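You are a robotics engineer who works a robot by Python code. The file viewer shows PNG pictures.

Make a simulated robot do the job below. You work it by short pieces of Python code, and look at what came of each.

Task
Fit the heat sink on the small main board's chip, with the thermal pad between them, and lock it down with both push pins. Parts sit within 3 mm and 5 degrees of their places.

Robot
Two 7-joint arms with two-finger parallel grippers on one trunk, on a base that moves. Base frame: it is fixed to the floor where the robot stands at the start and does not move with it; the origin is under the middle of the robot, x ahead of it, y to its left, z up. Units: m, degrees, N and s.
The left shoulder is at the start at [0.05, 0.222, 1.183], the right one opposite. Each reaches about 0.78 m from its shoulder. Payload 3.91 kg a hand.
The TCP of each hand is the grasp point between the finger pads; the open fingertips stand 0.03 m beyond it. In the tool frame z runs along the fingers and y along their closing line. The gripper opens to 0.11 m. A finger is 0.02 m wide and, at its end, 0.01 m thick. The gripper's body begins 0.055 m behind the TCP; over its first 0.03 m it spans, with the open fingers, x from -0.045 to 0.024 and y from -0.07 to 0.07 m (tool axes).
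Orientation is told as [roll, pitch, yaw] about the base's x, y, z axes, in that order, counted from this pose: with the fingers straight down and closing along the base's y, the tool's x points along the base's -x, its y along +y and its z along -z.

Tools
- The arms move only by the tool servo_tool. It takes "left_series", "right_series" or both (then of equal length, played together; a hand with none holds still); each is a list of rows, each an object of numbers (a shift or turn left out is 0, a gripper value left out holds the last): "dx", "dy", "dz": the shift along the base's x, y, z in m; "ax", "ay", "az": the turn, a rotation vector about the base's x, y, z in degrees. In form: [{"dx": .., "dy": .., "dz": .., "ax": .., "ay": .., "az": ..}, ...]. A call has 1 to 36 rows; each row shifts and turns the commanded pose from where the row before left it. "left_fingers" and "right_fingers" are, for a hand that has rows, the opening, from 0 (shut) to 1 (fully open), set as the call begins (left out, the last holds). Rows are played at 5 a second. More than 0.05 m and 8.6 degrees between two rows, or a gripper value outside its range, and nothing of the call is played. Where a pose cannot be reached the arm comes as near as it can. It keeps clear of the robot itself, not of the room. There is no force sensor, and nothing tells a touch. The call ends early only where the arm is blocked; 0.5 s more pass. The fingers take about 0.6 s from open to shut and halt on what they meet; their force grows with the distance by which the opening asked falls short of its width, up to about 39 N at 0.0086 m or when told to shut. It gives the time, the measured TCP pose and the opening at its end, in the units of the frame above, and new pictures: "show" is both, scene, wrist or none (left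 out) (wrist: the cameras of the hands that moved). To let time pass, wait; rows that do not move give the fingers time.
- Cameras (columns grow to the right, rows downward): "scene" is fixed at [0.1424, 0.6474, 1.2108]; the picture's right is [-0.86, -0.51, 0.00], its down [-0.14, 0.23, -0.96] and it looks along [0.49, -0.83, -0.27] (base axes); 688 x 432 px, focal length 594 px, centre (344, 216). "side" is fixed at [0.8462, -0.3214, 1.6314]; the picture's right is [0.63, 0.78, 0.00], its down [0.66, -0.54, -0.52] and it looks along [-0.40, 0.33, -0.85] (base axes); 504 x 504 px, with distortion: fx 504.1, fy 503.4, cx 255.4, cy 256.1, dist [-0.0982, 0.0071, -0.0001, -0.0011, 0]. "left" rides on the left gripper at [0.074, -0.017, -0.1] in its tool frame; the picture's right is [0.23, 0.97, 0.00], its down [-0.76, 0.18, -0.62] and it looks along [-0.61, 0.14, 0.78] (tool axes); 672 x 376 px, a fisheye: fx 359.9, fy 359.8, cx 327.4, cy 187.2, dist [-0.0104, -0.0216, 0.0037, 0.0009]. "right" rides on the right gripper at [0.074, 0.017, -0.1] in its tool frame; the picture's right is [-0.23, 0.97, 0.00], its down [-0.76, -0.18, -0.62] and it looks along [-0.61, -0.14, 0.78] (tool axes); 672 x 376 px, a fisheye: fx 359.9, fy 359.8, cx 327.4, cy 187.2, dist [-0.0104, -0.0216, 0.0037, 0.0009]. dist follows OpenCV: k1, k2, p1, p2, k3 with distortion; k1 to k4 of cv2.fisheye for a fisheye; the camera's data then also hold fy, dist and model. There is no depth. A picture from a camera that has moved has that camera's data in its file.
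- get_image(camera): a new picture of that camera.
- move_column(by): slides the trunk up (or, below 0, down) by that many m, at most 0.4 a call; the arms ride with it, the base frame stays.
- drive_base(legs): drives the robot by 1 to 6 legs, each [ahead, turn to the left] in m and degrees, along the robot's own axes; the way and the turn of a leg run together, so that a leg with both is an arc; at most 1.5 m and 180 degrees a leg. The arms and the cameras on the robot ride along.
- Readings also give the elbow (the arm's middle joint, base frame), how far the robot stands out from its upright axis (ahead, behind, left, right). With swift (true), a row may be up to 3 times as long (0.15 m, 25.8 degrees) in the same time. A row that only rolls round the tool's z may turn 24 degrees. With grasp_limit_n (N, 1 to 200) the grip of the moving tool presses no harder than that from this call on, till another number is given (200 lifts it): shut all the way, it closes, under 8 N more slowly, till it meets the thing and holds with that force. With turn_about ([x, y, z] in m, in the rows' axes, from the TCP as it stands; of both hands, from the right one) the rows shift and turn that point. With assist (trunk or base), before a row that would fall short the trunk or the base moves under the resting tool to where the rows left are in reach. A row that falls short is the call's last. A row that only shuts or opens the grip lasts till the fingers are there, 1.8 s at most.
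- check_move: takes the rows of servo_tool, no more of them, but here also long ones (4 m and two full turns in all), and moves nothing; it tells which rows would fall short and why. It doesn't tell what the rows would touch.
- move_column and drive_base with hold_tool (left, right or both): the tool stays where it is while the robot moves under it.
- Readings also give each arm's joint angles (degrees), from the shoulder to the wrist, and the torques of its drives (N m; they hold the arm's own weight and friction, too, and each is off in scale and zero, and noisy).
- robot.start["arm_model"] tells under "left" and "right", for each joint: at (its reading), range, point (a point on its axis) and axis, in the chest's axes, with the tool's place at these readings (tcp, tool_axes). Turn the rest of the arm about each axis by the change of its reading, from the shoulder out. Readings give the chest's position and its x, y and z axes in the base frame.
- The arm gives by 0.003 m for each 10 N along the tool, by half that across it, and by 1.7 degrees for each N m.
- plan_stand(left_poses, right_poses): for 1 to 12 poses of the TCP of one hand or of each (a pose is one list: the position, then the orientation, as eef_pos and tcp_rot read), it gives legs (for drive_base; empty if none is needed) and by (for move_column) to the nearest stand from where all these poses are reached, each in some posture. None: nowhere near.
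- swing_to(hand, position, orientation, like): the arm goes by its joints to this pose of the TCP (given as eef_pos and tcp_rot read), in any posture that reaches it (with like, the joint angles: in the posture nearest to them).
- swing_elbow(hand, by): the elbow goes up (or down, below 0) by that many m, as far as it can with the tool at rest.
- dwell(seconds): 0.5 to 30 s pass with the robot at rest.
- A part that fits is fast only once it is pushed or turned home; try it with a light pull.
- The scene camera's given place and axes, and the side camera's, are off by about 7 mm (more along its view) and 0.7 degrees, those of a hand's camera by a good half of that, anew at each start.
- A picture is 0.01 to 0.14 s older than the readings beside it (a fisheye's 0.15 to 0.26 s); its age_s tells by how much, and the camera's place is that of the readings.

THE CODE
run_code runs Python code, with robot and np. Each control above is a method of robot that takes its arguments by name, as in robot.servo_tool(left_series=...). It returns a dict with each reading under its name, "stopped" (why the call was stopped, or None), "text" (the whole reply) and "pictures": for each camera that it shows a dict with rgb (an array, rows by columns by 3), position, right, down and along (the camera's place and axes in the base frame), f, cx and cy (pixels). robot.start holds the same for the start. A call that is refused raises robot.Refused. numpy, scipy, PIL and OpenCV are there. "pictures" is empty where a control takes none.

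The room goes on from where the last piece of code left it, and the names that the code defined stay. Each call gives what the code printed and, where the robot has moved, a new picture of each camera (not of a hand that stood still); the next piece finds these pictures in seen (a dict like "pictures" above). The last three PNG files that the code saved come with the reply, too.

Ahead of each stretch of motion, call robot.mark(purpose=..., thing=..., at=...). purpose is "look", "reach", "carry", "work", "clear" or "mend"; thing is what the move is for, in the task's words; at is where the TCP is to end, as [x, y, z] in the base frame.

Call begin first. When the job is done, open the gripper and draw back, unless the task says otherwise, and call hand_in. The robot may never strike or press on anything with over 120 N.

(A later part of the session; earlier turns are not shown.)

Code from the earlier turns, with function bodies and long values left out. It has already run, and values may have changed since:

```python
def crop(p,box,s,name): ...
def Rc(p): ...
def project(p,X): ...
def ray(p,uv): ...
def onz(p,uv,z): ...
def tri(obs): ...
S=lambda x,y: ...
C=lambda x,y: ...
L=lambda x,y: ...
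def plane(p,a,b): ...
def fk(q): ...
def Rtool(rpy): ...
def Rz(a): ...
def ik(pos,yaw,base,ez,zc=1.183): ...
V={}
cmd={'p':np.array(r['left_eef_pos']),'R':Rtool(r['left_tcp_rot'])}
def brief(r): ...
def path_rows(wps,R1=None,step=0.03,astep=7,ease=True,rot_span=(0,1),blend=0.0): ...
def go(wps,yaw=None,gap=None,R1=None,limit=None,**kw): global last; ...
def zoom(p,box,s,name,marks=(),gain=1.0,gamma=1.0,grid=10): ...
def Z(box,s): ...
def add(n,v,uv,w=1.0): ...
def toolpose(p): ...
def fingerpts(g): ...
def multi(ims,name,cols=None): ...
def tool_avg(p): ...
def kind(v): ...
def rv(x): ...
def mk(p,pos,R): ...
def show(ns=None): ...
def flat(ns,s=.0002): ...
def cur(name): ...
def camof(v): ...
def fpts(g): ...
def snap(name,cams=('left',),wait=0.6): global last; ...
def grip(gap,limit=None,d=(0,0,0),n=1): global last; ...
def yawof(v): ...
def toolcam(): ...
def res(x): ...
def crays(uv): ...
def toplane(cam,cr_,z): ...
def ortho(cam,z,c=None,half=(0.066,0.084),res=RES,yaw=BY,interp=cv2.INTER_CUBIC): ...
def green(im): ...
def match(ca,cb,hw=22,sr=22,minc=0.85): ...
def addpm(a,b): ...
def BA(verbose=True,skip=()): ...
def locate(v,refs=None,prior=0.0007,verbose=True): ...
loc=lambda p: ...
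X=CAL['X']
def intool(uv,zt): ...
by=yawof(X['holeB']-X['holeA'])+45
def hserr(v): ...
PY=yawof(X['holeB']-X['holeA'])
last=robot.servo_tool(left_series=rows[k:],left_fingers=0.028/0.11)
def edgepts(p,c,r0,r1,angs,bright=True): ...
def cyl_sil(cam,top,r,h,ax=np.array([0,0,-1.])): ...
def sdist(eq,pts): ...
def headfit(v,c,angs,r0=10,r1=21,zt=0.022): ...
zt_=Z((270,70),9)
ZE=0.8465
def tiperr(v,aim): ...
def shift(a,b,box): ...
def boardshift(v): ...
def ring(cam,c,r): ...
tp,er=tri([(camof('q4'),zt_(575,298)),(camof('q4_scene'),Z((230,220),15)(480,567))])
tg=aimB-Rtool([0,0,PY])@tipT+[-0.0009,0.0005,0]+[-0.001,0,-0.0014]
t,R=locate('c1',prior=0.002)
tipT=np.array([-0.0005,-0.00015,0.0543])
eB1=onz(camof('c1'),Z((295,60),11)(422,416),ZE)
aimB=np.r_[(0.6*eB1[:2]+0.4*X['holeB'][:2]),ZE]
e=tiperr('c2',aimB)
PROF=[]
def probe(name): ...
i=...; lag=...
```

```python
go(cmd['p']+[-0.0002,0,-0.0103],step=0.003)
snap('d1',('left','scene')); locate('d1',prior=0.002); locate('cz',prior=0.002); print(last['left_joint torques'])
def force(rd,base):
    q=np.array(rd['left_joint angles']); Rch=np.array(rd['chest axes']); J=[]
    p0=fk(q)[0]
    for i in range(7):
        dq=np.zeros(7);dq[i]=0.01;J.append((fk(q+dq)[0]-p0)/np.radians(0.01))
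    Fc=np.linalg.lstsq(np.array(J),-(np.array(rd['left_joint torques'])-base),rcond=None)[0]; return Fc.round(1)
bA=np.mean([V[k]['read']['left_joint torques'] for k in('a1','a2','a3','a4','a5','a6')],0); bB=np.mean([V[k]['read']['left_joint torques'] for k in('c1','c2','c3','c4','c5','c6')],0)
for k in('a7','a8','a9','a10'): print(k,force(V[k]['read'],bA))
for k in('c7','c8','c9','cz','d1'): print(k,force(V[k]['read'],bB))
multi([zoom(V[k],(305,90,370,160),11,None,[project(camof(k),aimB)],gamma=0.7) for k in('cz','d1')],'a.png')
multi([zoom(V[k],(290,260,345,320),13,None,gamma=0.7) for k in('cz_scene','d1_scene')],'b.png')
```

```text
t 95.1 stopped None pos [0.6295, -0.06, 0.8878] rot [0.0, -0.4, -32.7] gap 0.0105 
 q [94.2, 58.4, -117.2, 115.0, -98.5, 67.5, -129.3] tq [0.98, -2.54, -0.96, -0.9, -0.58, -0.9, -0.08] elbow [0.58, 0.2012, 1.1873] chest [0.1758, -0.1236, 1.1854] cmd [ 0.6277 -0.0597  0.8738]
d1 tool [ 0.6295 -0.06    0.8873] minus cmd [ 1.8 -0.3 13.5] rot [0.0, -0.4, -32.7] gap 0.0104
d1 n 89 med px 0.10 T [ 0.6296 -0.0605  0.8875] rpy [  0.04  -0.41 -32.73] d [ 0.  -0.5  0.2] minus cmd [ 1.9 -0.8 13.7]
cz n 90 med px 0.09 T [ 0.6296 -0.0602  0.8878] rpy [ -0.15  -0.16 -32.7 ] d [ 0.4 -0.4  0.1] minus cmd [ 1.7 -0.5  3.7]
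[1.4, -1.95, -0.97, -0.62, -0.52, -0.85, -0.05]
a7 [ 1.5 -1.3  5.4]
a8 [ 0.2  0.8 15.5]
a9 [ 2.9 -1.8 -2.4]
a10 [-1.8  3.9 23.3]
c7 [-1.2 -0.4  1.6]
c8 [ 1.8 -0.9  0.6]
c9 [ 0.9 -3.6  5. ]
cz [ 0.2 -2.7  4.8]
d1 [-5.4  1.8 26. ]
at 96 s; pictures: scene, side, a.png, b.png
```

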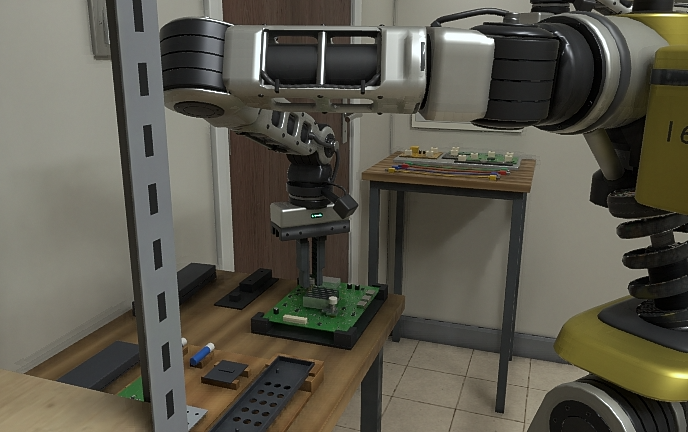

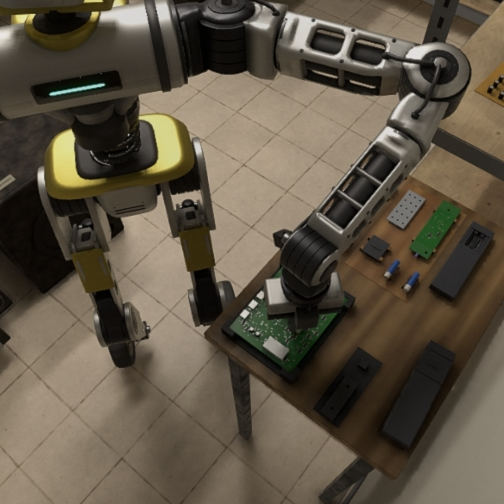

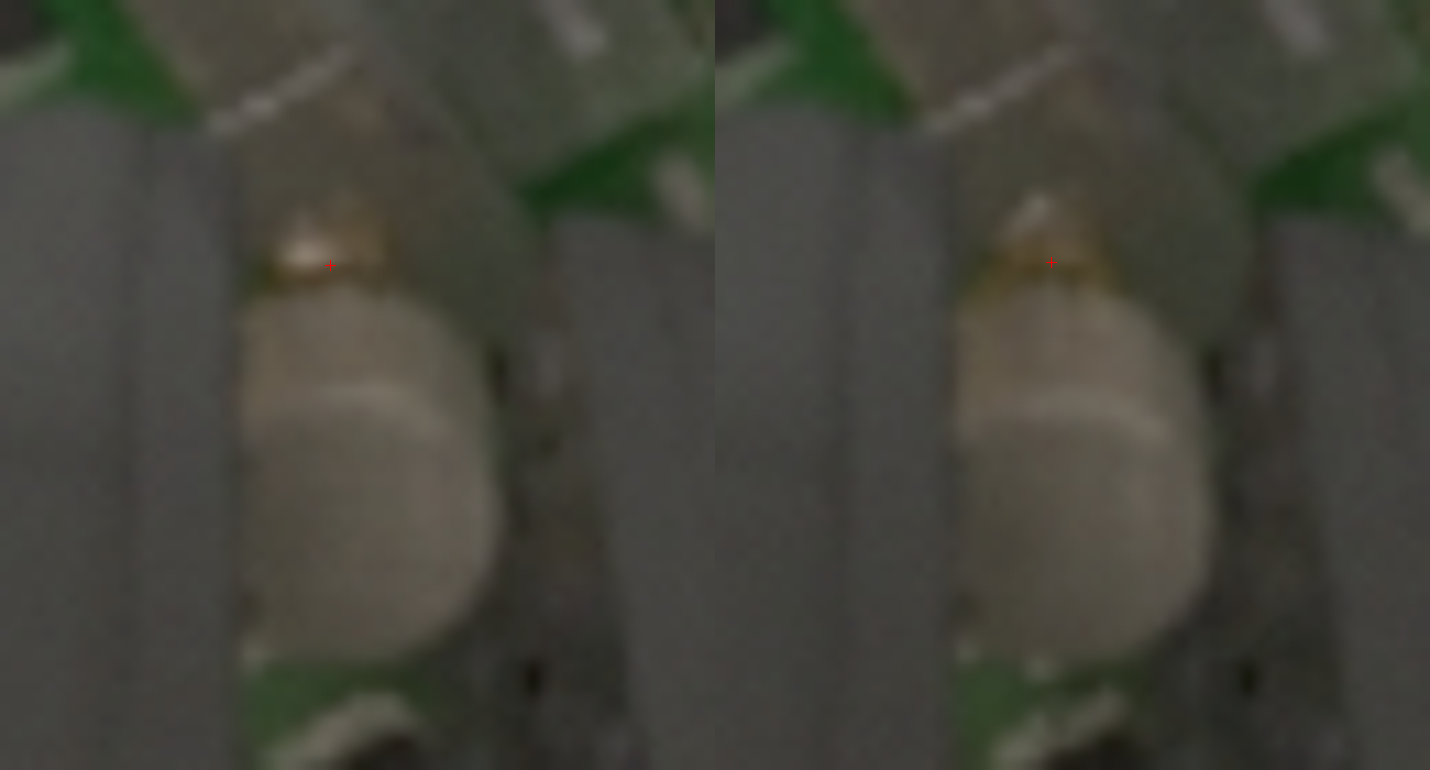

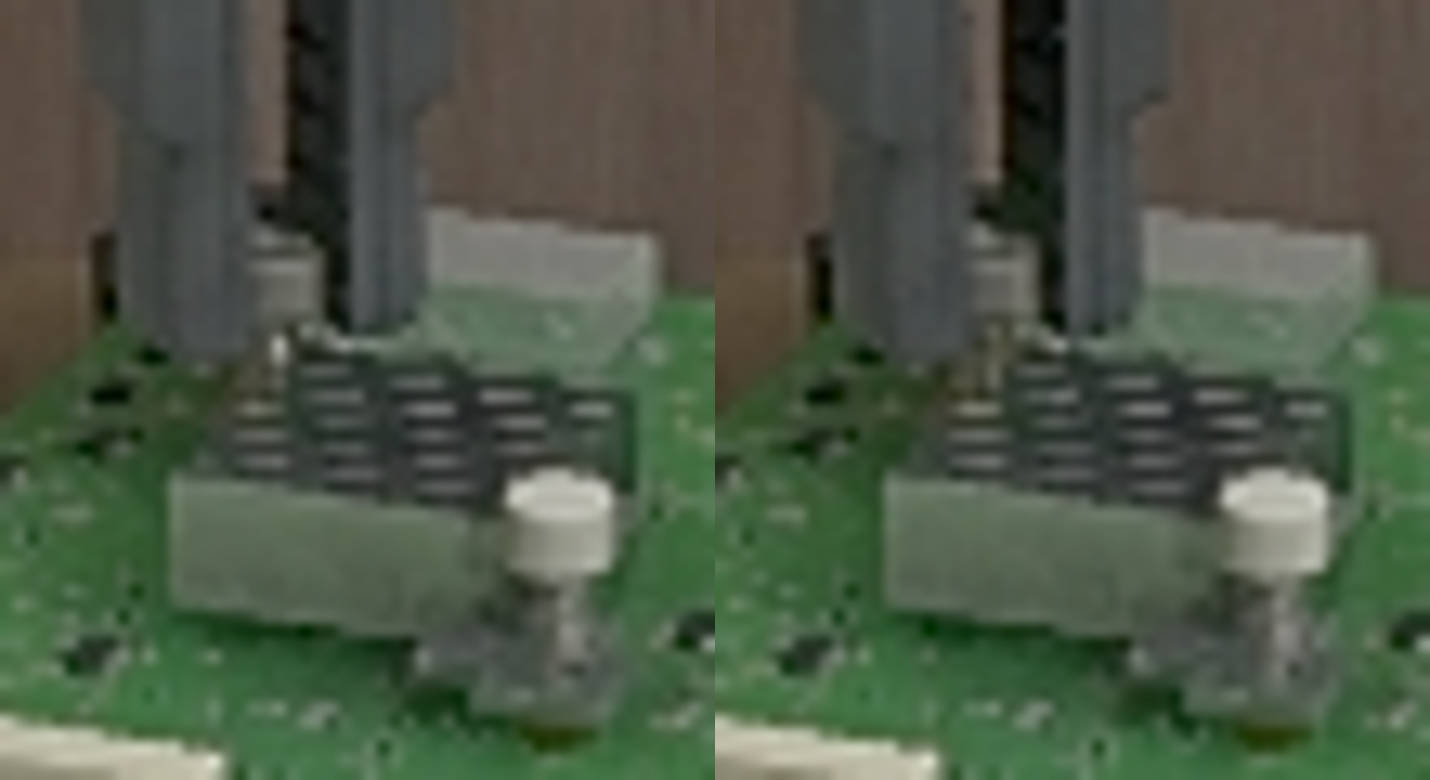

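```python
go(cmd['p']+[0.0003,0,-0.009],step=0.003)
snap('d2',('left','scene')); locate('d2',prior=0.002); print(last['left_joint torques'],force(last,bB))
multi([zoom(V[k],(305,90,370,160),11,None,[project(camof(k),aimB)],gamma=0.7) for k in('d1','d2')],'a.png')
multi([zoom(V[k],(290,260,345,320),13,None,gamma=0.7) for k in('d1_scene','d2_scene')],'b.png')
```

```text
t 97.0 stopped None pos [0.6294, -0.0612, 0.8791] rot [0.0, -0.8, -32.6] gap 0.0105 
 q [92.9, 57.9, -117.5, 114.2, -99.7, 66.2, -129.0] tq [0.05, -2.14, -1.28, 0.45, -0.11, -0.7, -0.06] elbow [0.5807, 0.2011, 1.1857] chest [0.176, -0.1236, 1.1852] cmd [ 0.628  -0.0597  0.8648]
d2 tool [ 0.6293 -0.0615  0.8781] minus cmd [ 1.3 -1.8 13.3] rot [0.0, -0.8, -32.6] gap 0.0104
d2 n 83 med px 0.08 T [ 0.6305 -0.0611  0.8782] rpy [ -0.03  -0.68 -32.63] d [1.2 0.4 0.1] minus cmd [ 2.6 -1.4 13.4]
[0.54, -1.59, -1.89, 0.3, -0.07, -0.55, -0.05] [-1.5  1.3 25.3]
at 98 s; pictures: scene, left, side, a.png, b.png
```

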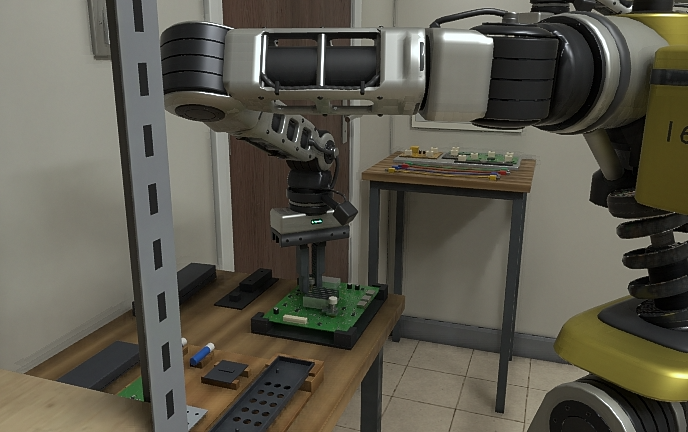

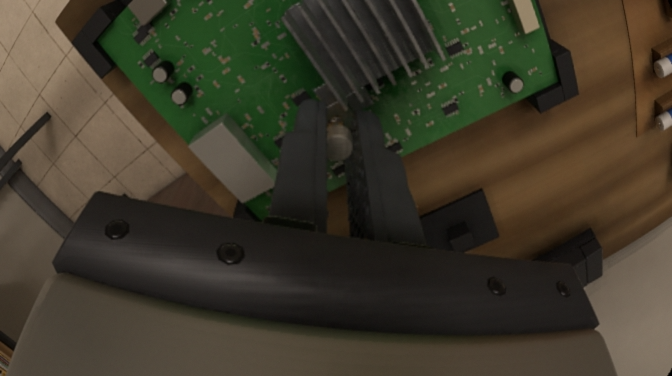

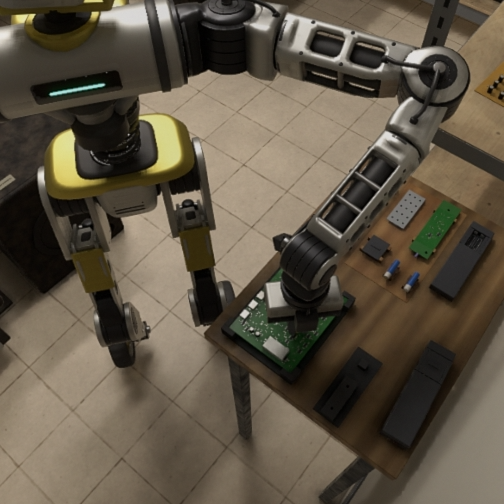

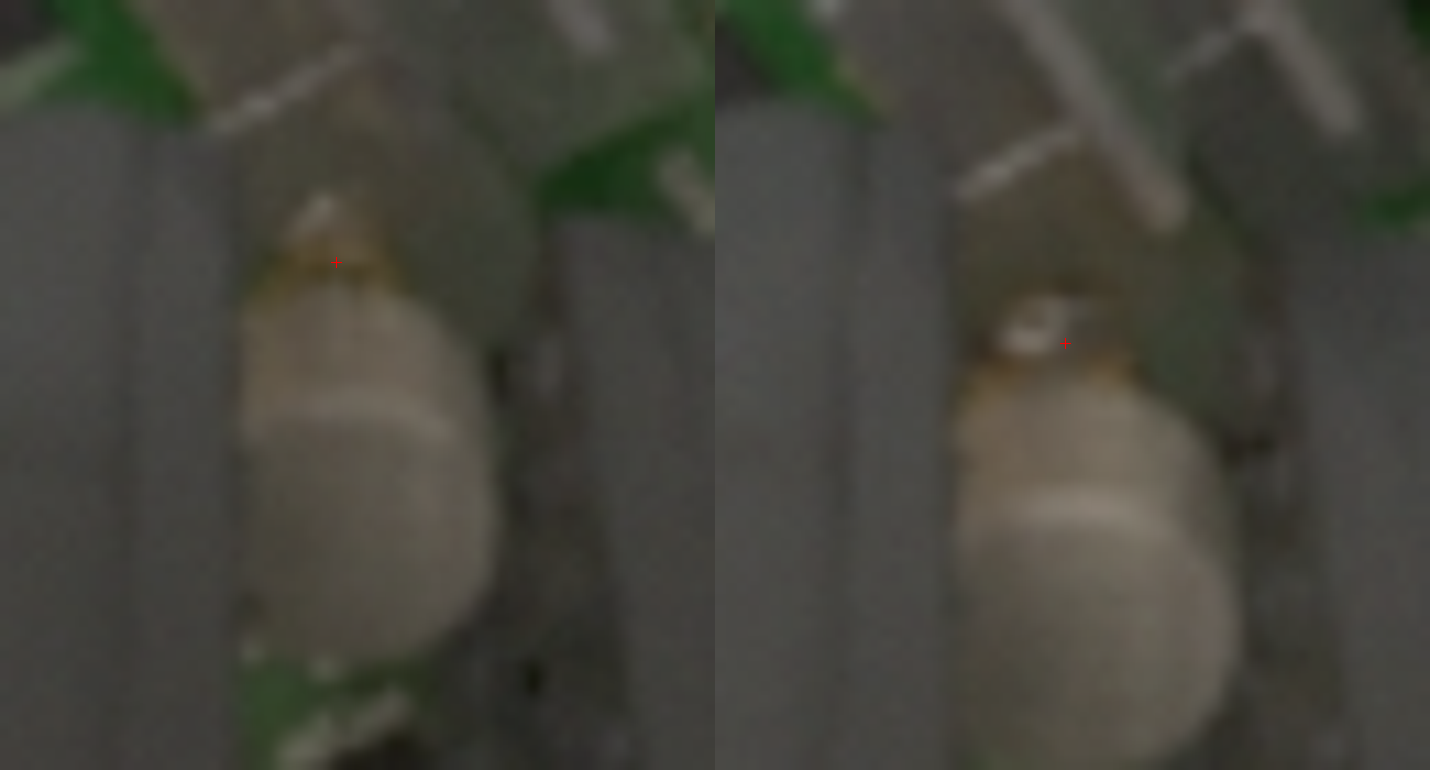

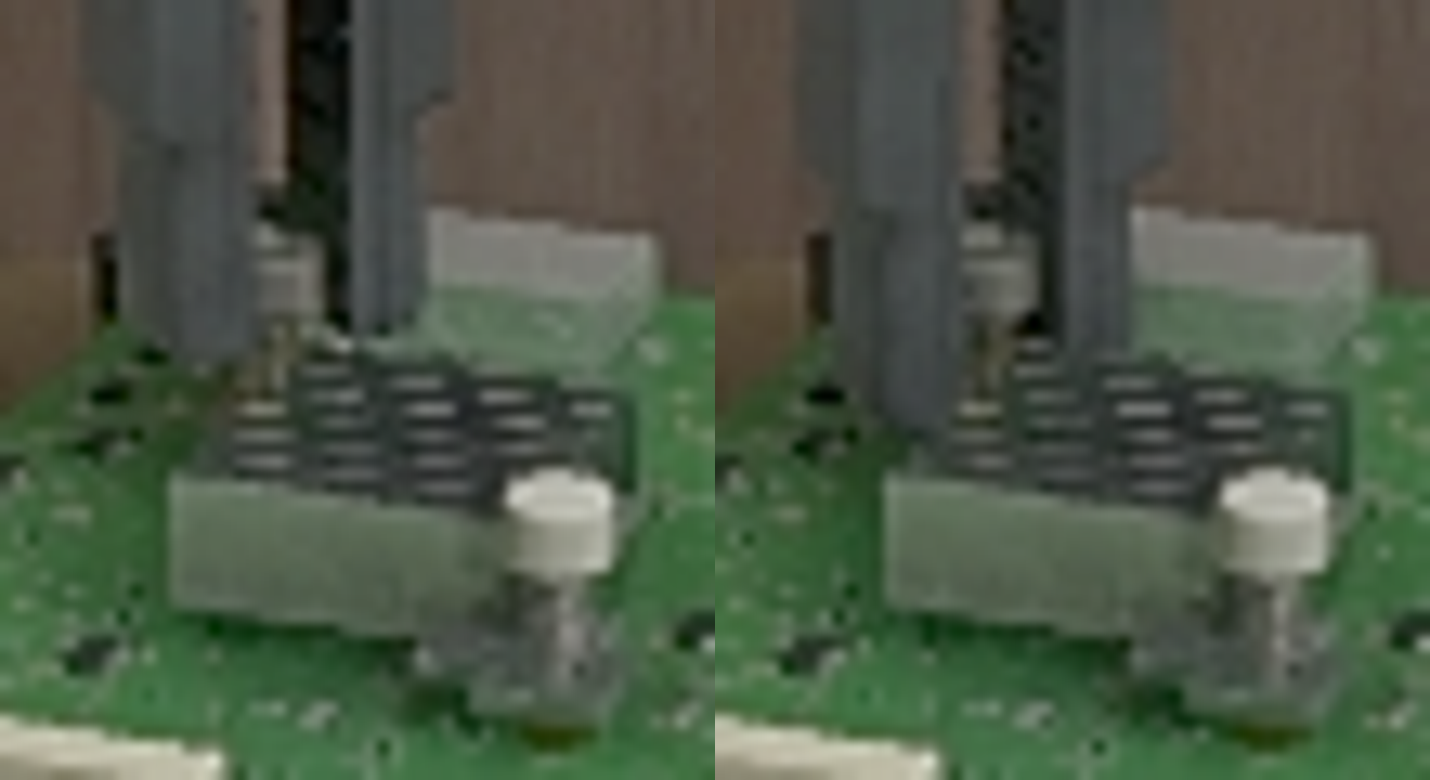

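```python
go(cmd['p']+[0.0,0,0.0145],step=0.005)
snap('d3',('left','scene')); locate('d3',prior=0.002); print(force(last,bB))
for b in ((278,308,312,328),(352,292,374,312),(248,318,275,338),(316,276,342,286)): print(b,shift(V['d2_scene'],V['d3_scene'],b))
multi([zoom(V[k],(305,90,370,170),10,None,[project(camof(k),aimB)],gamma=0.7) for k in('d2','d3')],'a.png')
multi([zoom(V[k],(240,260,400,350),8,None,gamma=0.7) for k in ('d2_scene','d3_scene')],'b.png',1)
```

```text
t 98.8 stopped None pos [0.6305, -0.0609, 0.8806] rot [-0.2, -0.5, -32.7] gap 0.0105 
 q [93.2, 58.4, -117.2, 114.8, -99.4, 66.6, -129.1] tq [8.21, -0.26, 3.35, 1.76, 0.38, 0.84, -0.09] elbow [0.579, 0.2029, 1.1824] chest [0.1785, -0.123, 1.1836] cmd [ 0.628  -0.0597  0.8793]
d3 tool [ 0.6304 -0.0613  0.8803] minus cmd [ 2.4 -1.6  1. ] rot [-0.2, -0.5, -32.7] gap 0.0104
d3 n 82 med px 0.11 T [ 0.6305 -0.0613  0.8784] rpy [  0.34  -0.03 -32.69] d [ 0.1  0.  -1.9] minus cmd [ 2.5 -1.6 -0.9]
[ 3.2 -3.  -2.2]
(278, 308, 312, 328) [-0.06 -0.28]
(352, 292, 374, 312) [ 0.17 -1.  ]
(248, 318, 275, 338) [ 0.02 -0.  ]
(316, 276, 342, 286) [-0.26 -1.31]
at 99 s; pictures: scene, side, a.png, b.png
```

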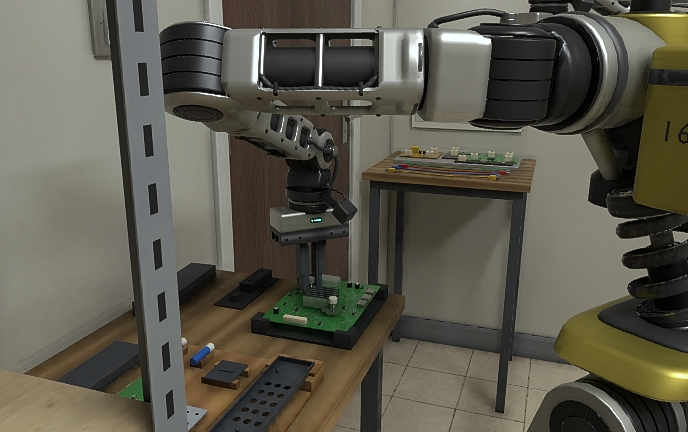

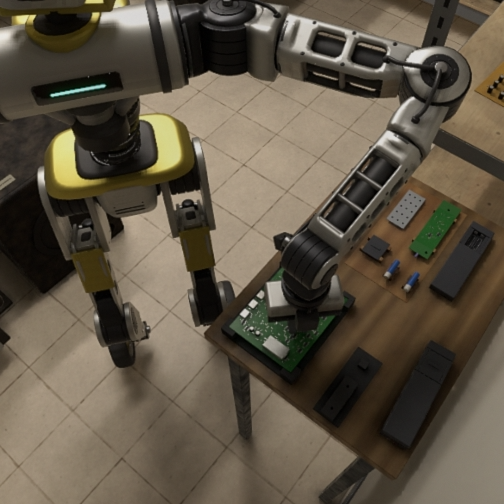

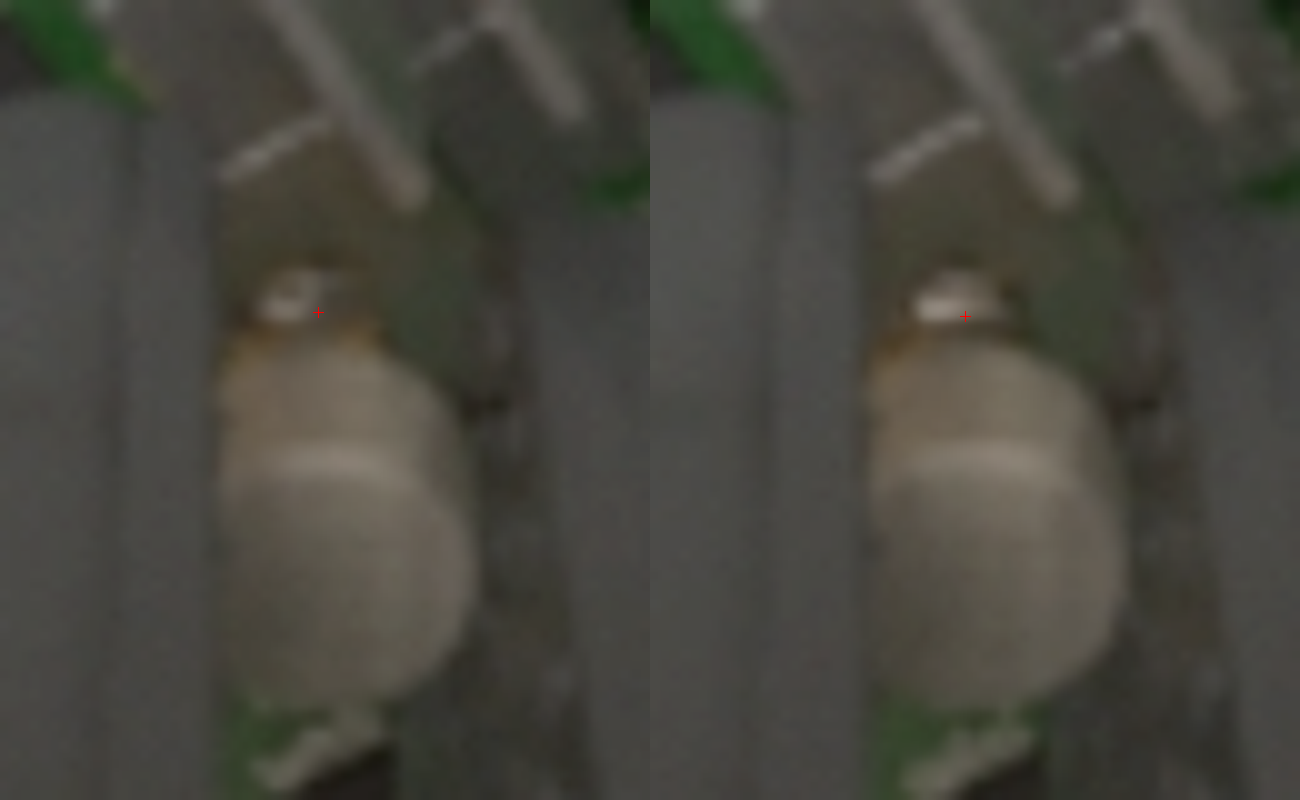

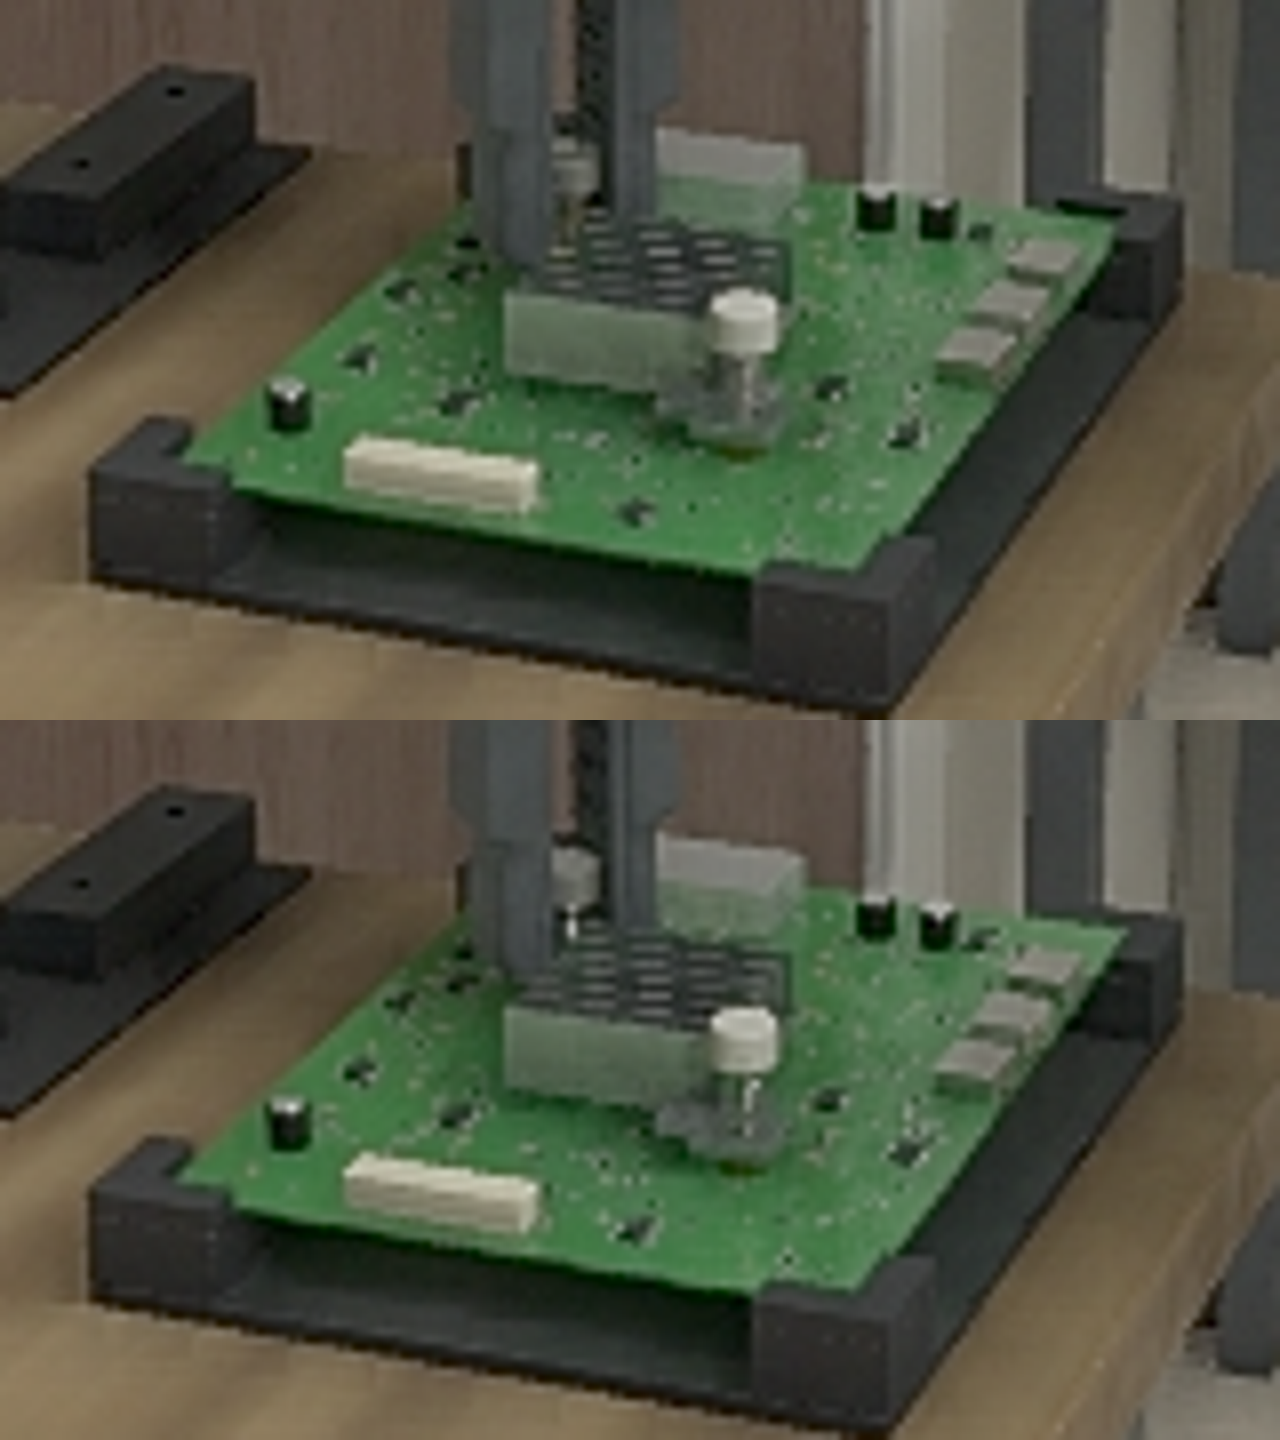

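```python
go(cmd['p']+[0.0007,-0.0005,-0.0028],step=0.002)
robot.mark(purpose='clear',thing='second push pin',at=[0.6293,-0.0603,0.903])
grip(0.022,n=2)
go([0.6283,-0.0601,0.9035],step=0.012)
snap('d4',('left','scene')); t,R=locate('d4',prior=0.002)
for b in ((278,308,312,328),(352,292,374,312),(248,318,275,338),(320,276,342,286)): print(b,shift(V['q1_scene'],V['d4_scene'],b))
h=headfit('d4',project(camof('d4'),X['holeB']+[0,0,0.0205])[0],[a for a in range(0,360,10) if not 235<a<305],zt=t[2]-0.8669,r0=9)
zoom(V['d4'],(285,60,395,160),10,'a.png',[ring(camof('d4'),np.r_[X['holeB'][:2],0.8669],.006)],gamma=0.7)
zoom(V['d4_scene'],(280,255,360,325),14,'b.png',gamma=0.7)
```

```text
t 100.2 stopped None pos [0.6306, -0.0611, 0.8797] rot [-0.2, -0.4, -32.7] gap 0.0104 
 q [92.9, 58.2, -117.2, 114.5, -99.5, 66.4, -129.2] tq [7.55, 0.09, 2.75, 0.71, 0.08, 0.95, -0.04] elbow [0.5805, 0.2, 1.1817] chest [0.1783, -0.1232, 1.1839] cmd [ 0.6287 -0.0602  0.8765]
t 101.0 stopped None pos [0.6298, -0.0588, 0.877] rot [-0.1, 0.1, -32.6] gap 0.0225 
 q [92.8, 58.2, -117.3, 114.2, -99.2, 66.7, -129.6] tq [9.44, -1.77, 4.29, 0.89, 0.04, 0.07, -0.05] elbow [0.5805, 0.2, 1.1817] chest [0.1782, -0.1228, 1.1838] cmd [ 0.6287 -0.0602  0.8765]
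t 102.1 stopped None pos [0.6291, -0.0601, 0.9066] rot [-0.1, 0.1, -32.6] gap 0.0225 
 q [96.0, 59.5, -115.3, 116.4, -96.3, 70.6, -129.8] tq [8.93, -0.82, 4.25, 1.18, 0.01, 0.15, -0.06] elbow [0.5763, 0.2081, 1.1951] chest [0.1782, -0.1228, 1.1838] cmd [ 0.6283 -0.0601  0.9035]
d4 tool [ 0.6288 -0.0608  0.9062] minus cmd [ 0.5 -0.7  2.7] rot [-0.1, 0.1, -32.6] gap 0.0225
d4 n 90 med px 0.07 T [ 0.6293 -0.0605  0.9059] rpy [ -0.06   0.11 -32.66] d [ 0.5  0.2 -0.4] minus cmd [ 1.  -0.4  2.4]
(278, 308, 312, 328) [0.04 0.01]
(352, 292, 374, 312) [0.   0.04]
(248, 318, 275, 338) [-0.    0.02]
(320, 276, 342, 286) [ 0.12 -0.01]
d4 head in tool mm [-0.4225  0.1262  6.6647] 0.575714849518874
at 103 s; pictures: scene, left, side, a.png, b.png
```

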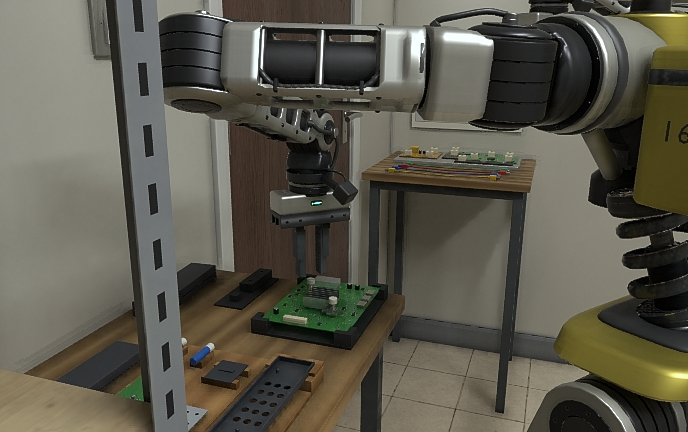

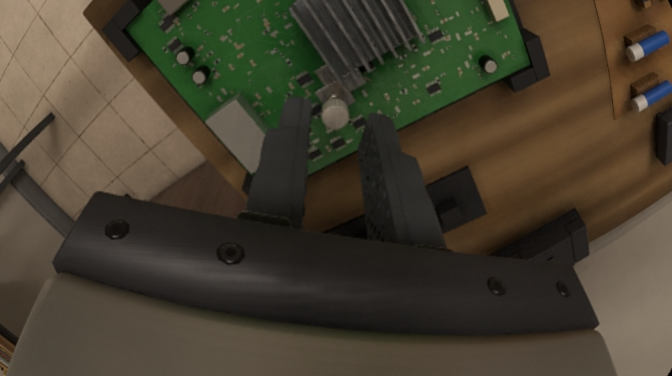

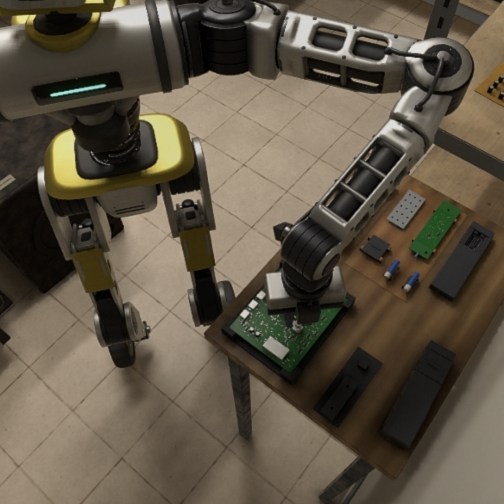

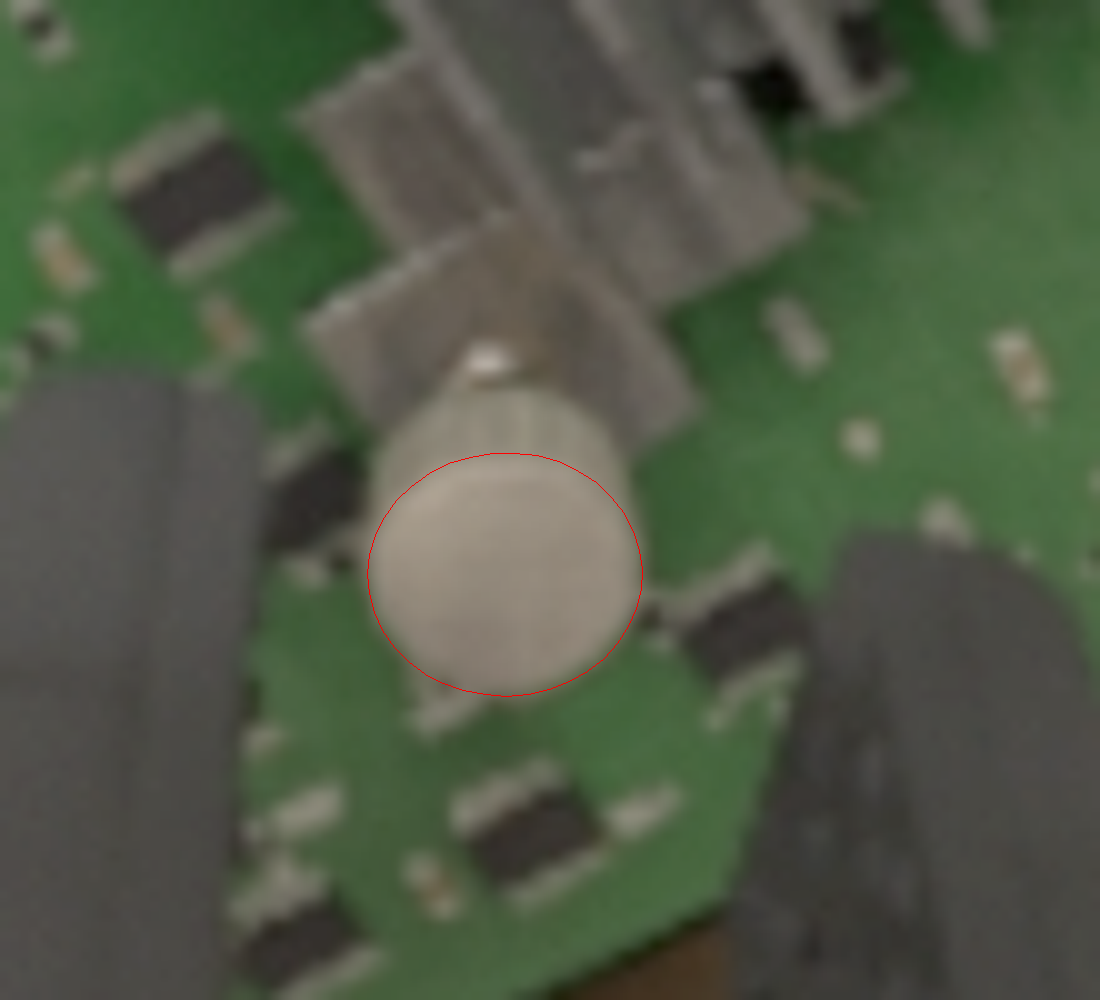

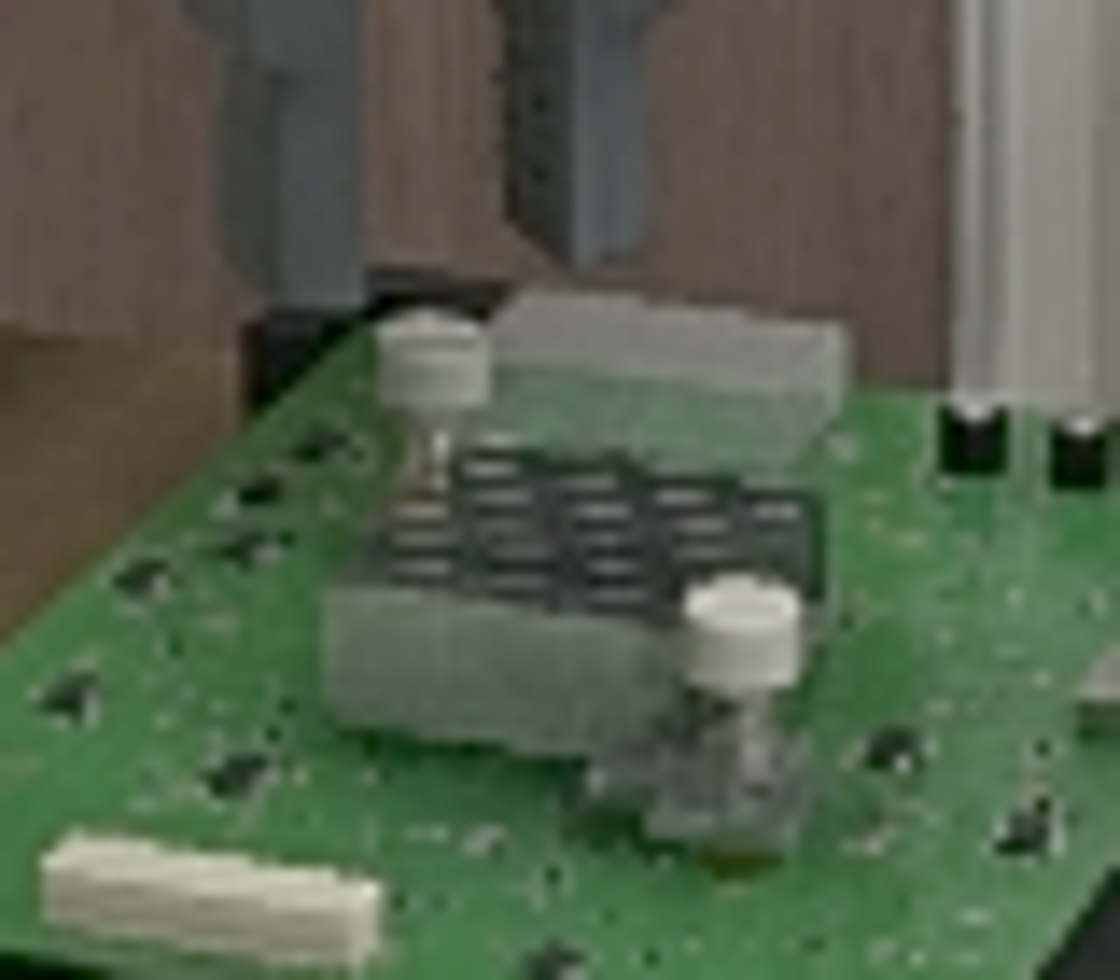

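```python
robot.mark(purpose='work',thing='second push pin',at=[0.6293,-0.0603,0.896])
grip(0,limit=20,d=(0,0.0002,-0.001),n=2)
go([0.6278,-0.0597,0.8755],step=0.006)
snap('d5',('left','scene')); locate('d5',prior=0.002); print(force(last,bB))
multi([zoom(V[k],(290,260,345,320),13,None,gamma=0.7) for k in('d4_scene','d5_scene')],'b.png')
```

```text
t 103.7 stopped None pos [0.6295, -0.0602, 0.9044] rot [-0.1, 0.1, -32.6] gap 0.0014 
 q [96.6, 59.1, -116.6, 116.1, -96.2, 69.7, -129.8] tq [8.57, -2.02, 4.83, 1.0, -0.07, 0.03, 0.03] elbow [0.5775, 0.2045, 1.1968] chest [0.1773, -0.1226, 1.1872] cmd [ 0.6283 -0.0599  0.9025]
t 105.4 stopped None pos [0.6296, -0.0597, 0.8986] rot [0.4, -0.4, -32.8] gap 0.0001 
 q [95.1, 58.6, -116.6, 115.3, -97.8, 68.9, -129.5] tq [-4.37, -3.39, -4.83, -0.19, -0.29, -2.3, -0.15] elbow [0.5789, 0.2026, 1.1915] chest [0.1737, -0.1226, 1.1869] cmd [ 0.6278 -0.0597  0.8755]
d5 tool [ 0.6294 -0.0597  0.8981] minus cmd [ 1.6 -0.  22.6] rot [0.4, -0.4, -32.8] gap 0.0001
d5 n 103 med px 0.08 T [ 0.6296 -0.0602  0.8977] rpy [  0.38  -0.39 -32.73] d [ 0.2 -0.5 -0.4] minus cmd [ 1.8 -0.5 22.2]
[-7.6  7.7 45.5]
at 106 s; pictures: scene, right, left, side, b.png
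```

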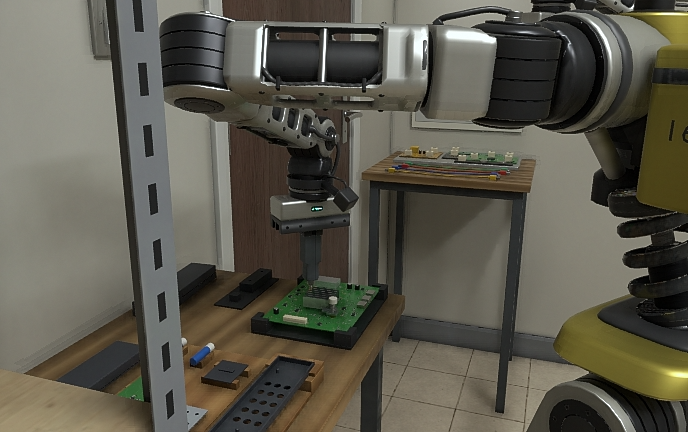

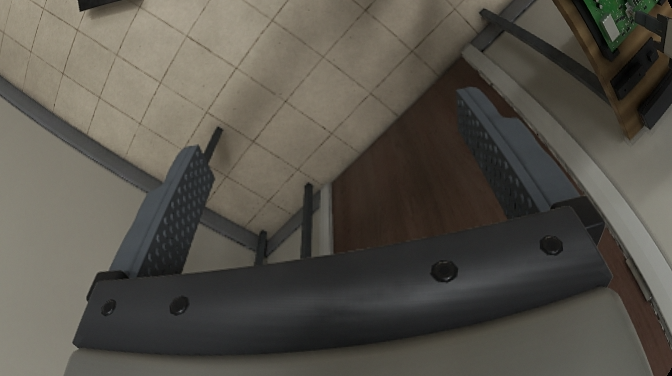

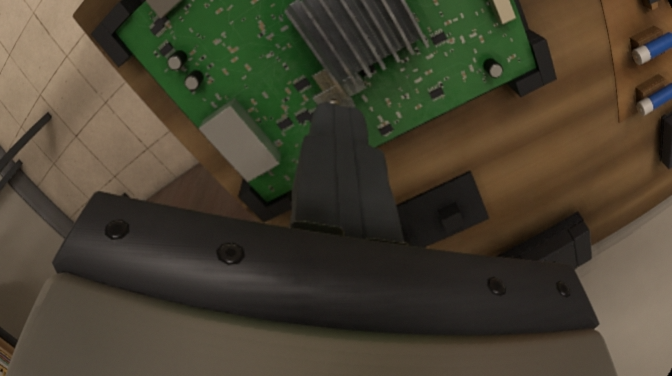

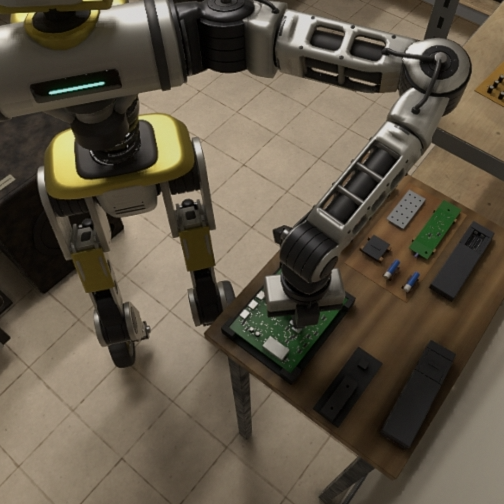

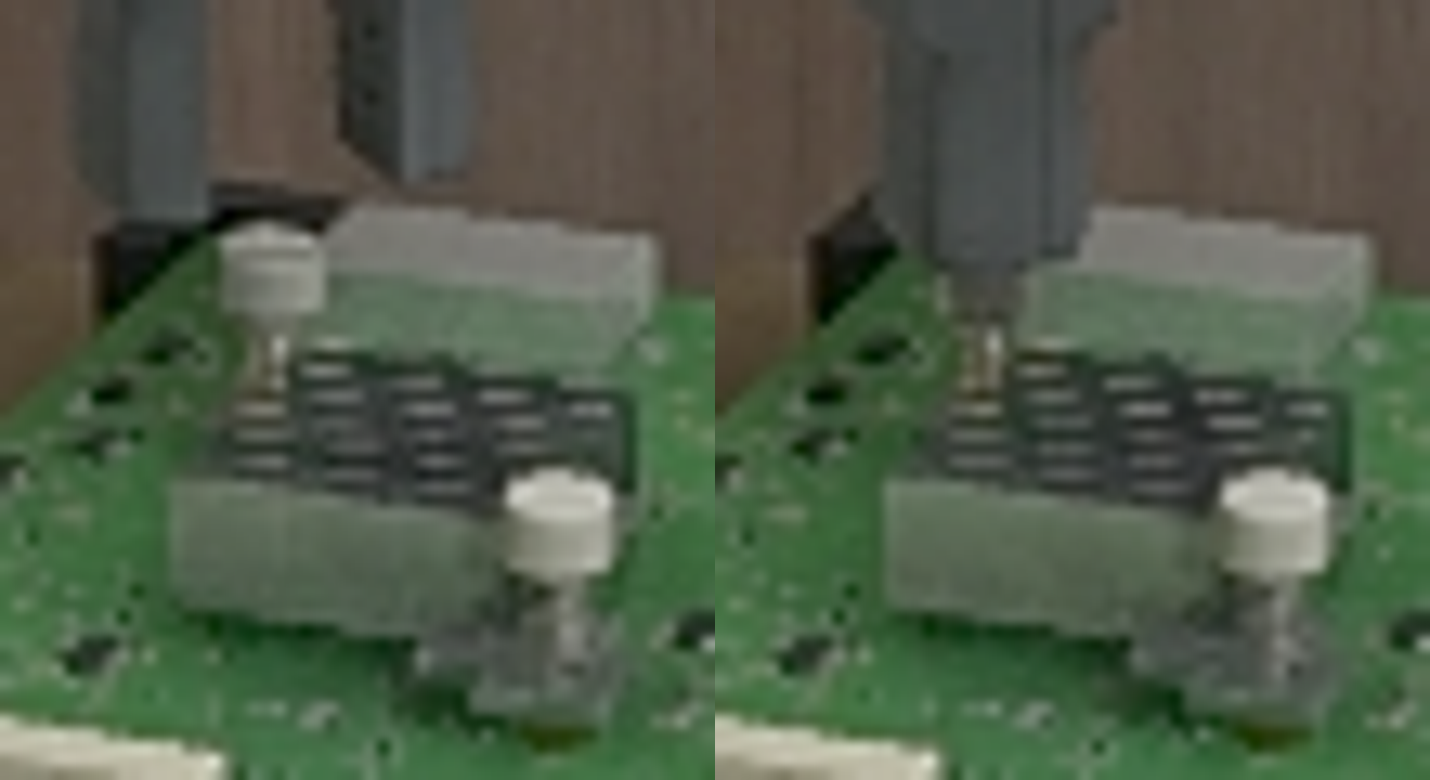

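```python
robot.mark(purpose='clear',thing='second push pin',at=[0.57,-0.022,1.0])
c0=cmd['p'].copy()
rows,end=path_rows([c0+[0,0,0.085],[0.57,-0.022,1.0]],None,blend=0.035,step=0.025)
k=int(np.argmax(np.cumsum([r_['dz'] for r_ in rows])>0.035))+1
robot.servo_tool(left_series=rows[:k])
last=robot.servo_tool(left_series=rows[k:],left_fingers=1.0); cmd['p']=end; brief(last)
snap('f',('left','scene','side')); locate('f',prior=0.002); c=camof('f')
Rb=Rz(by); ctr=(X['holeA']+X['holeB'])/2
sq=lambda h,z:[np.r_[ctr[:2],z]+Rb@[a*h,b*h,0] for a,b in((1,1),(1,-1),(-1,-1),(-1,1),(1,1))]
zoom(V['f'],(270,5,400,135),8,'a.png',[ring(c,np.r_[X[k][:2],0.8669],.006) for k in('holeA','holeB')]+[project(c,sq(.0207,0.8595))],gamma=0.7)
zoom(V['f_scene'],(240,260,400,355),8,'b.png',gamma=0.7)
multi([zoom(V[k],(200,150,504,480),2.5,None,gamma=0.8) for k in('side','f_side')],'c.png')
```

```text
t 109.6 stopped None pos [0.5692, -0.0226, 1.0013] rot [-0.1, -0.2, -32.6] gap 0.1097 
 q [109.7, 73.0, -110.3, 134.8, -87.0, 84.8, -126.4] tq [5.8, -3.08, 3.97, 0.12, 0.12, 0.15, 0.0] elbow [0.5328, 0.2621, 1.2161] chest [0.1781, -0.1232, 1.1856] cmd [ 0.57  -0.022  1.   ]
f tool [ 0.5691 -0.0234  1.0006] minus cmd [-0.9 -1.4  0.6] rot [-0.1, -0.1, -32.6] gap 0.1097
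f n 118 med px 0.10 T [ 0.57   -0.0225  1.0002] rpy [ -0.07  -0.26 -32.65] d [ 1.   0.9 -0.4] minus cmd [ 0.  -0.5  0.2]
at 110 s; pictures: scene, right, left, side, a.png, b.png, c.png
```

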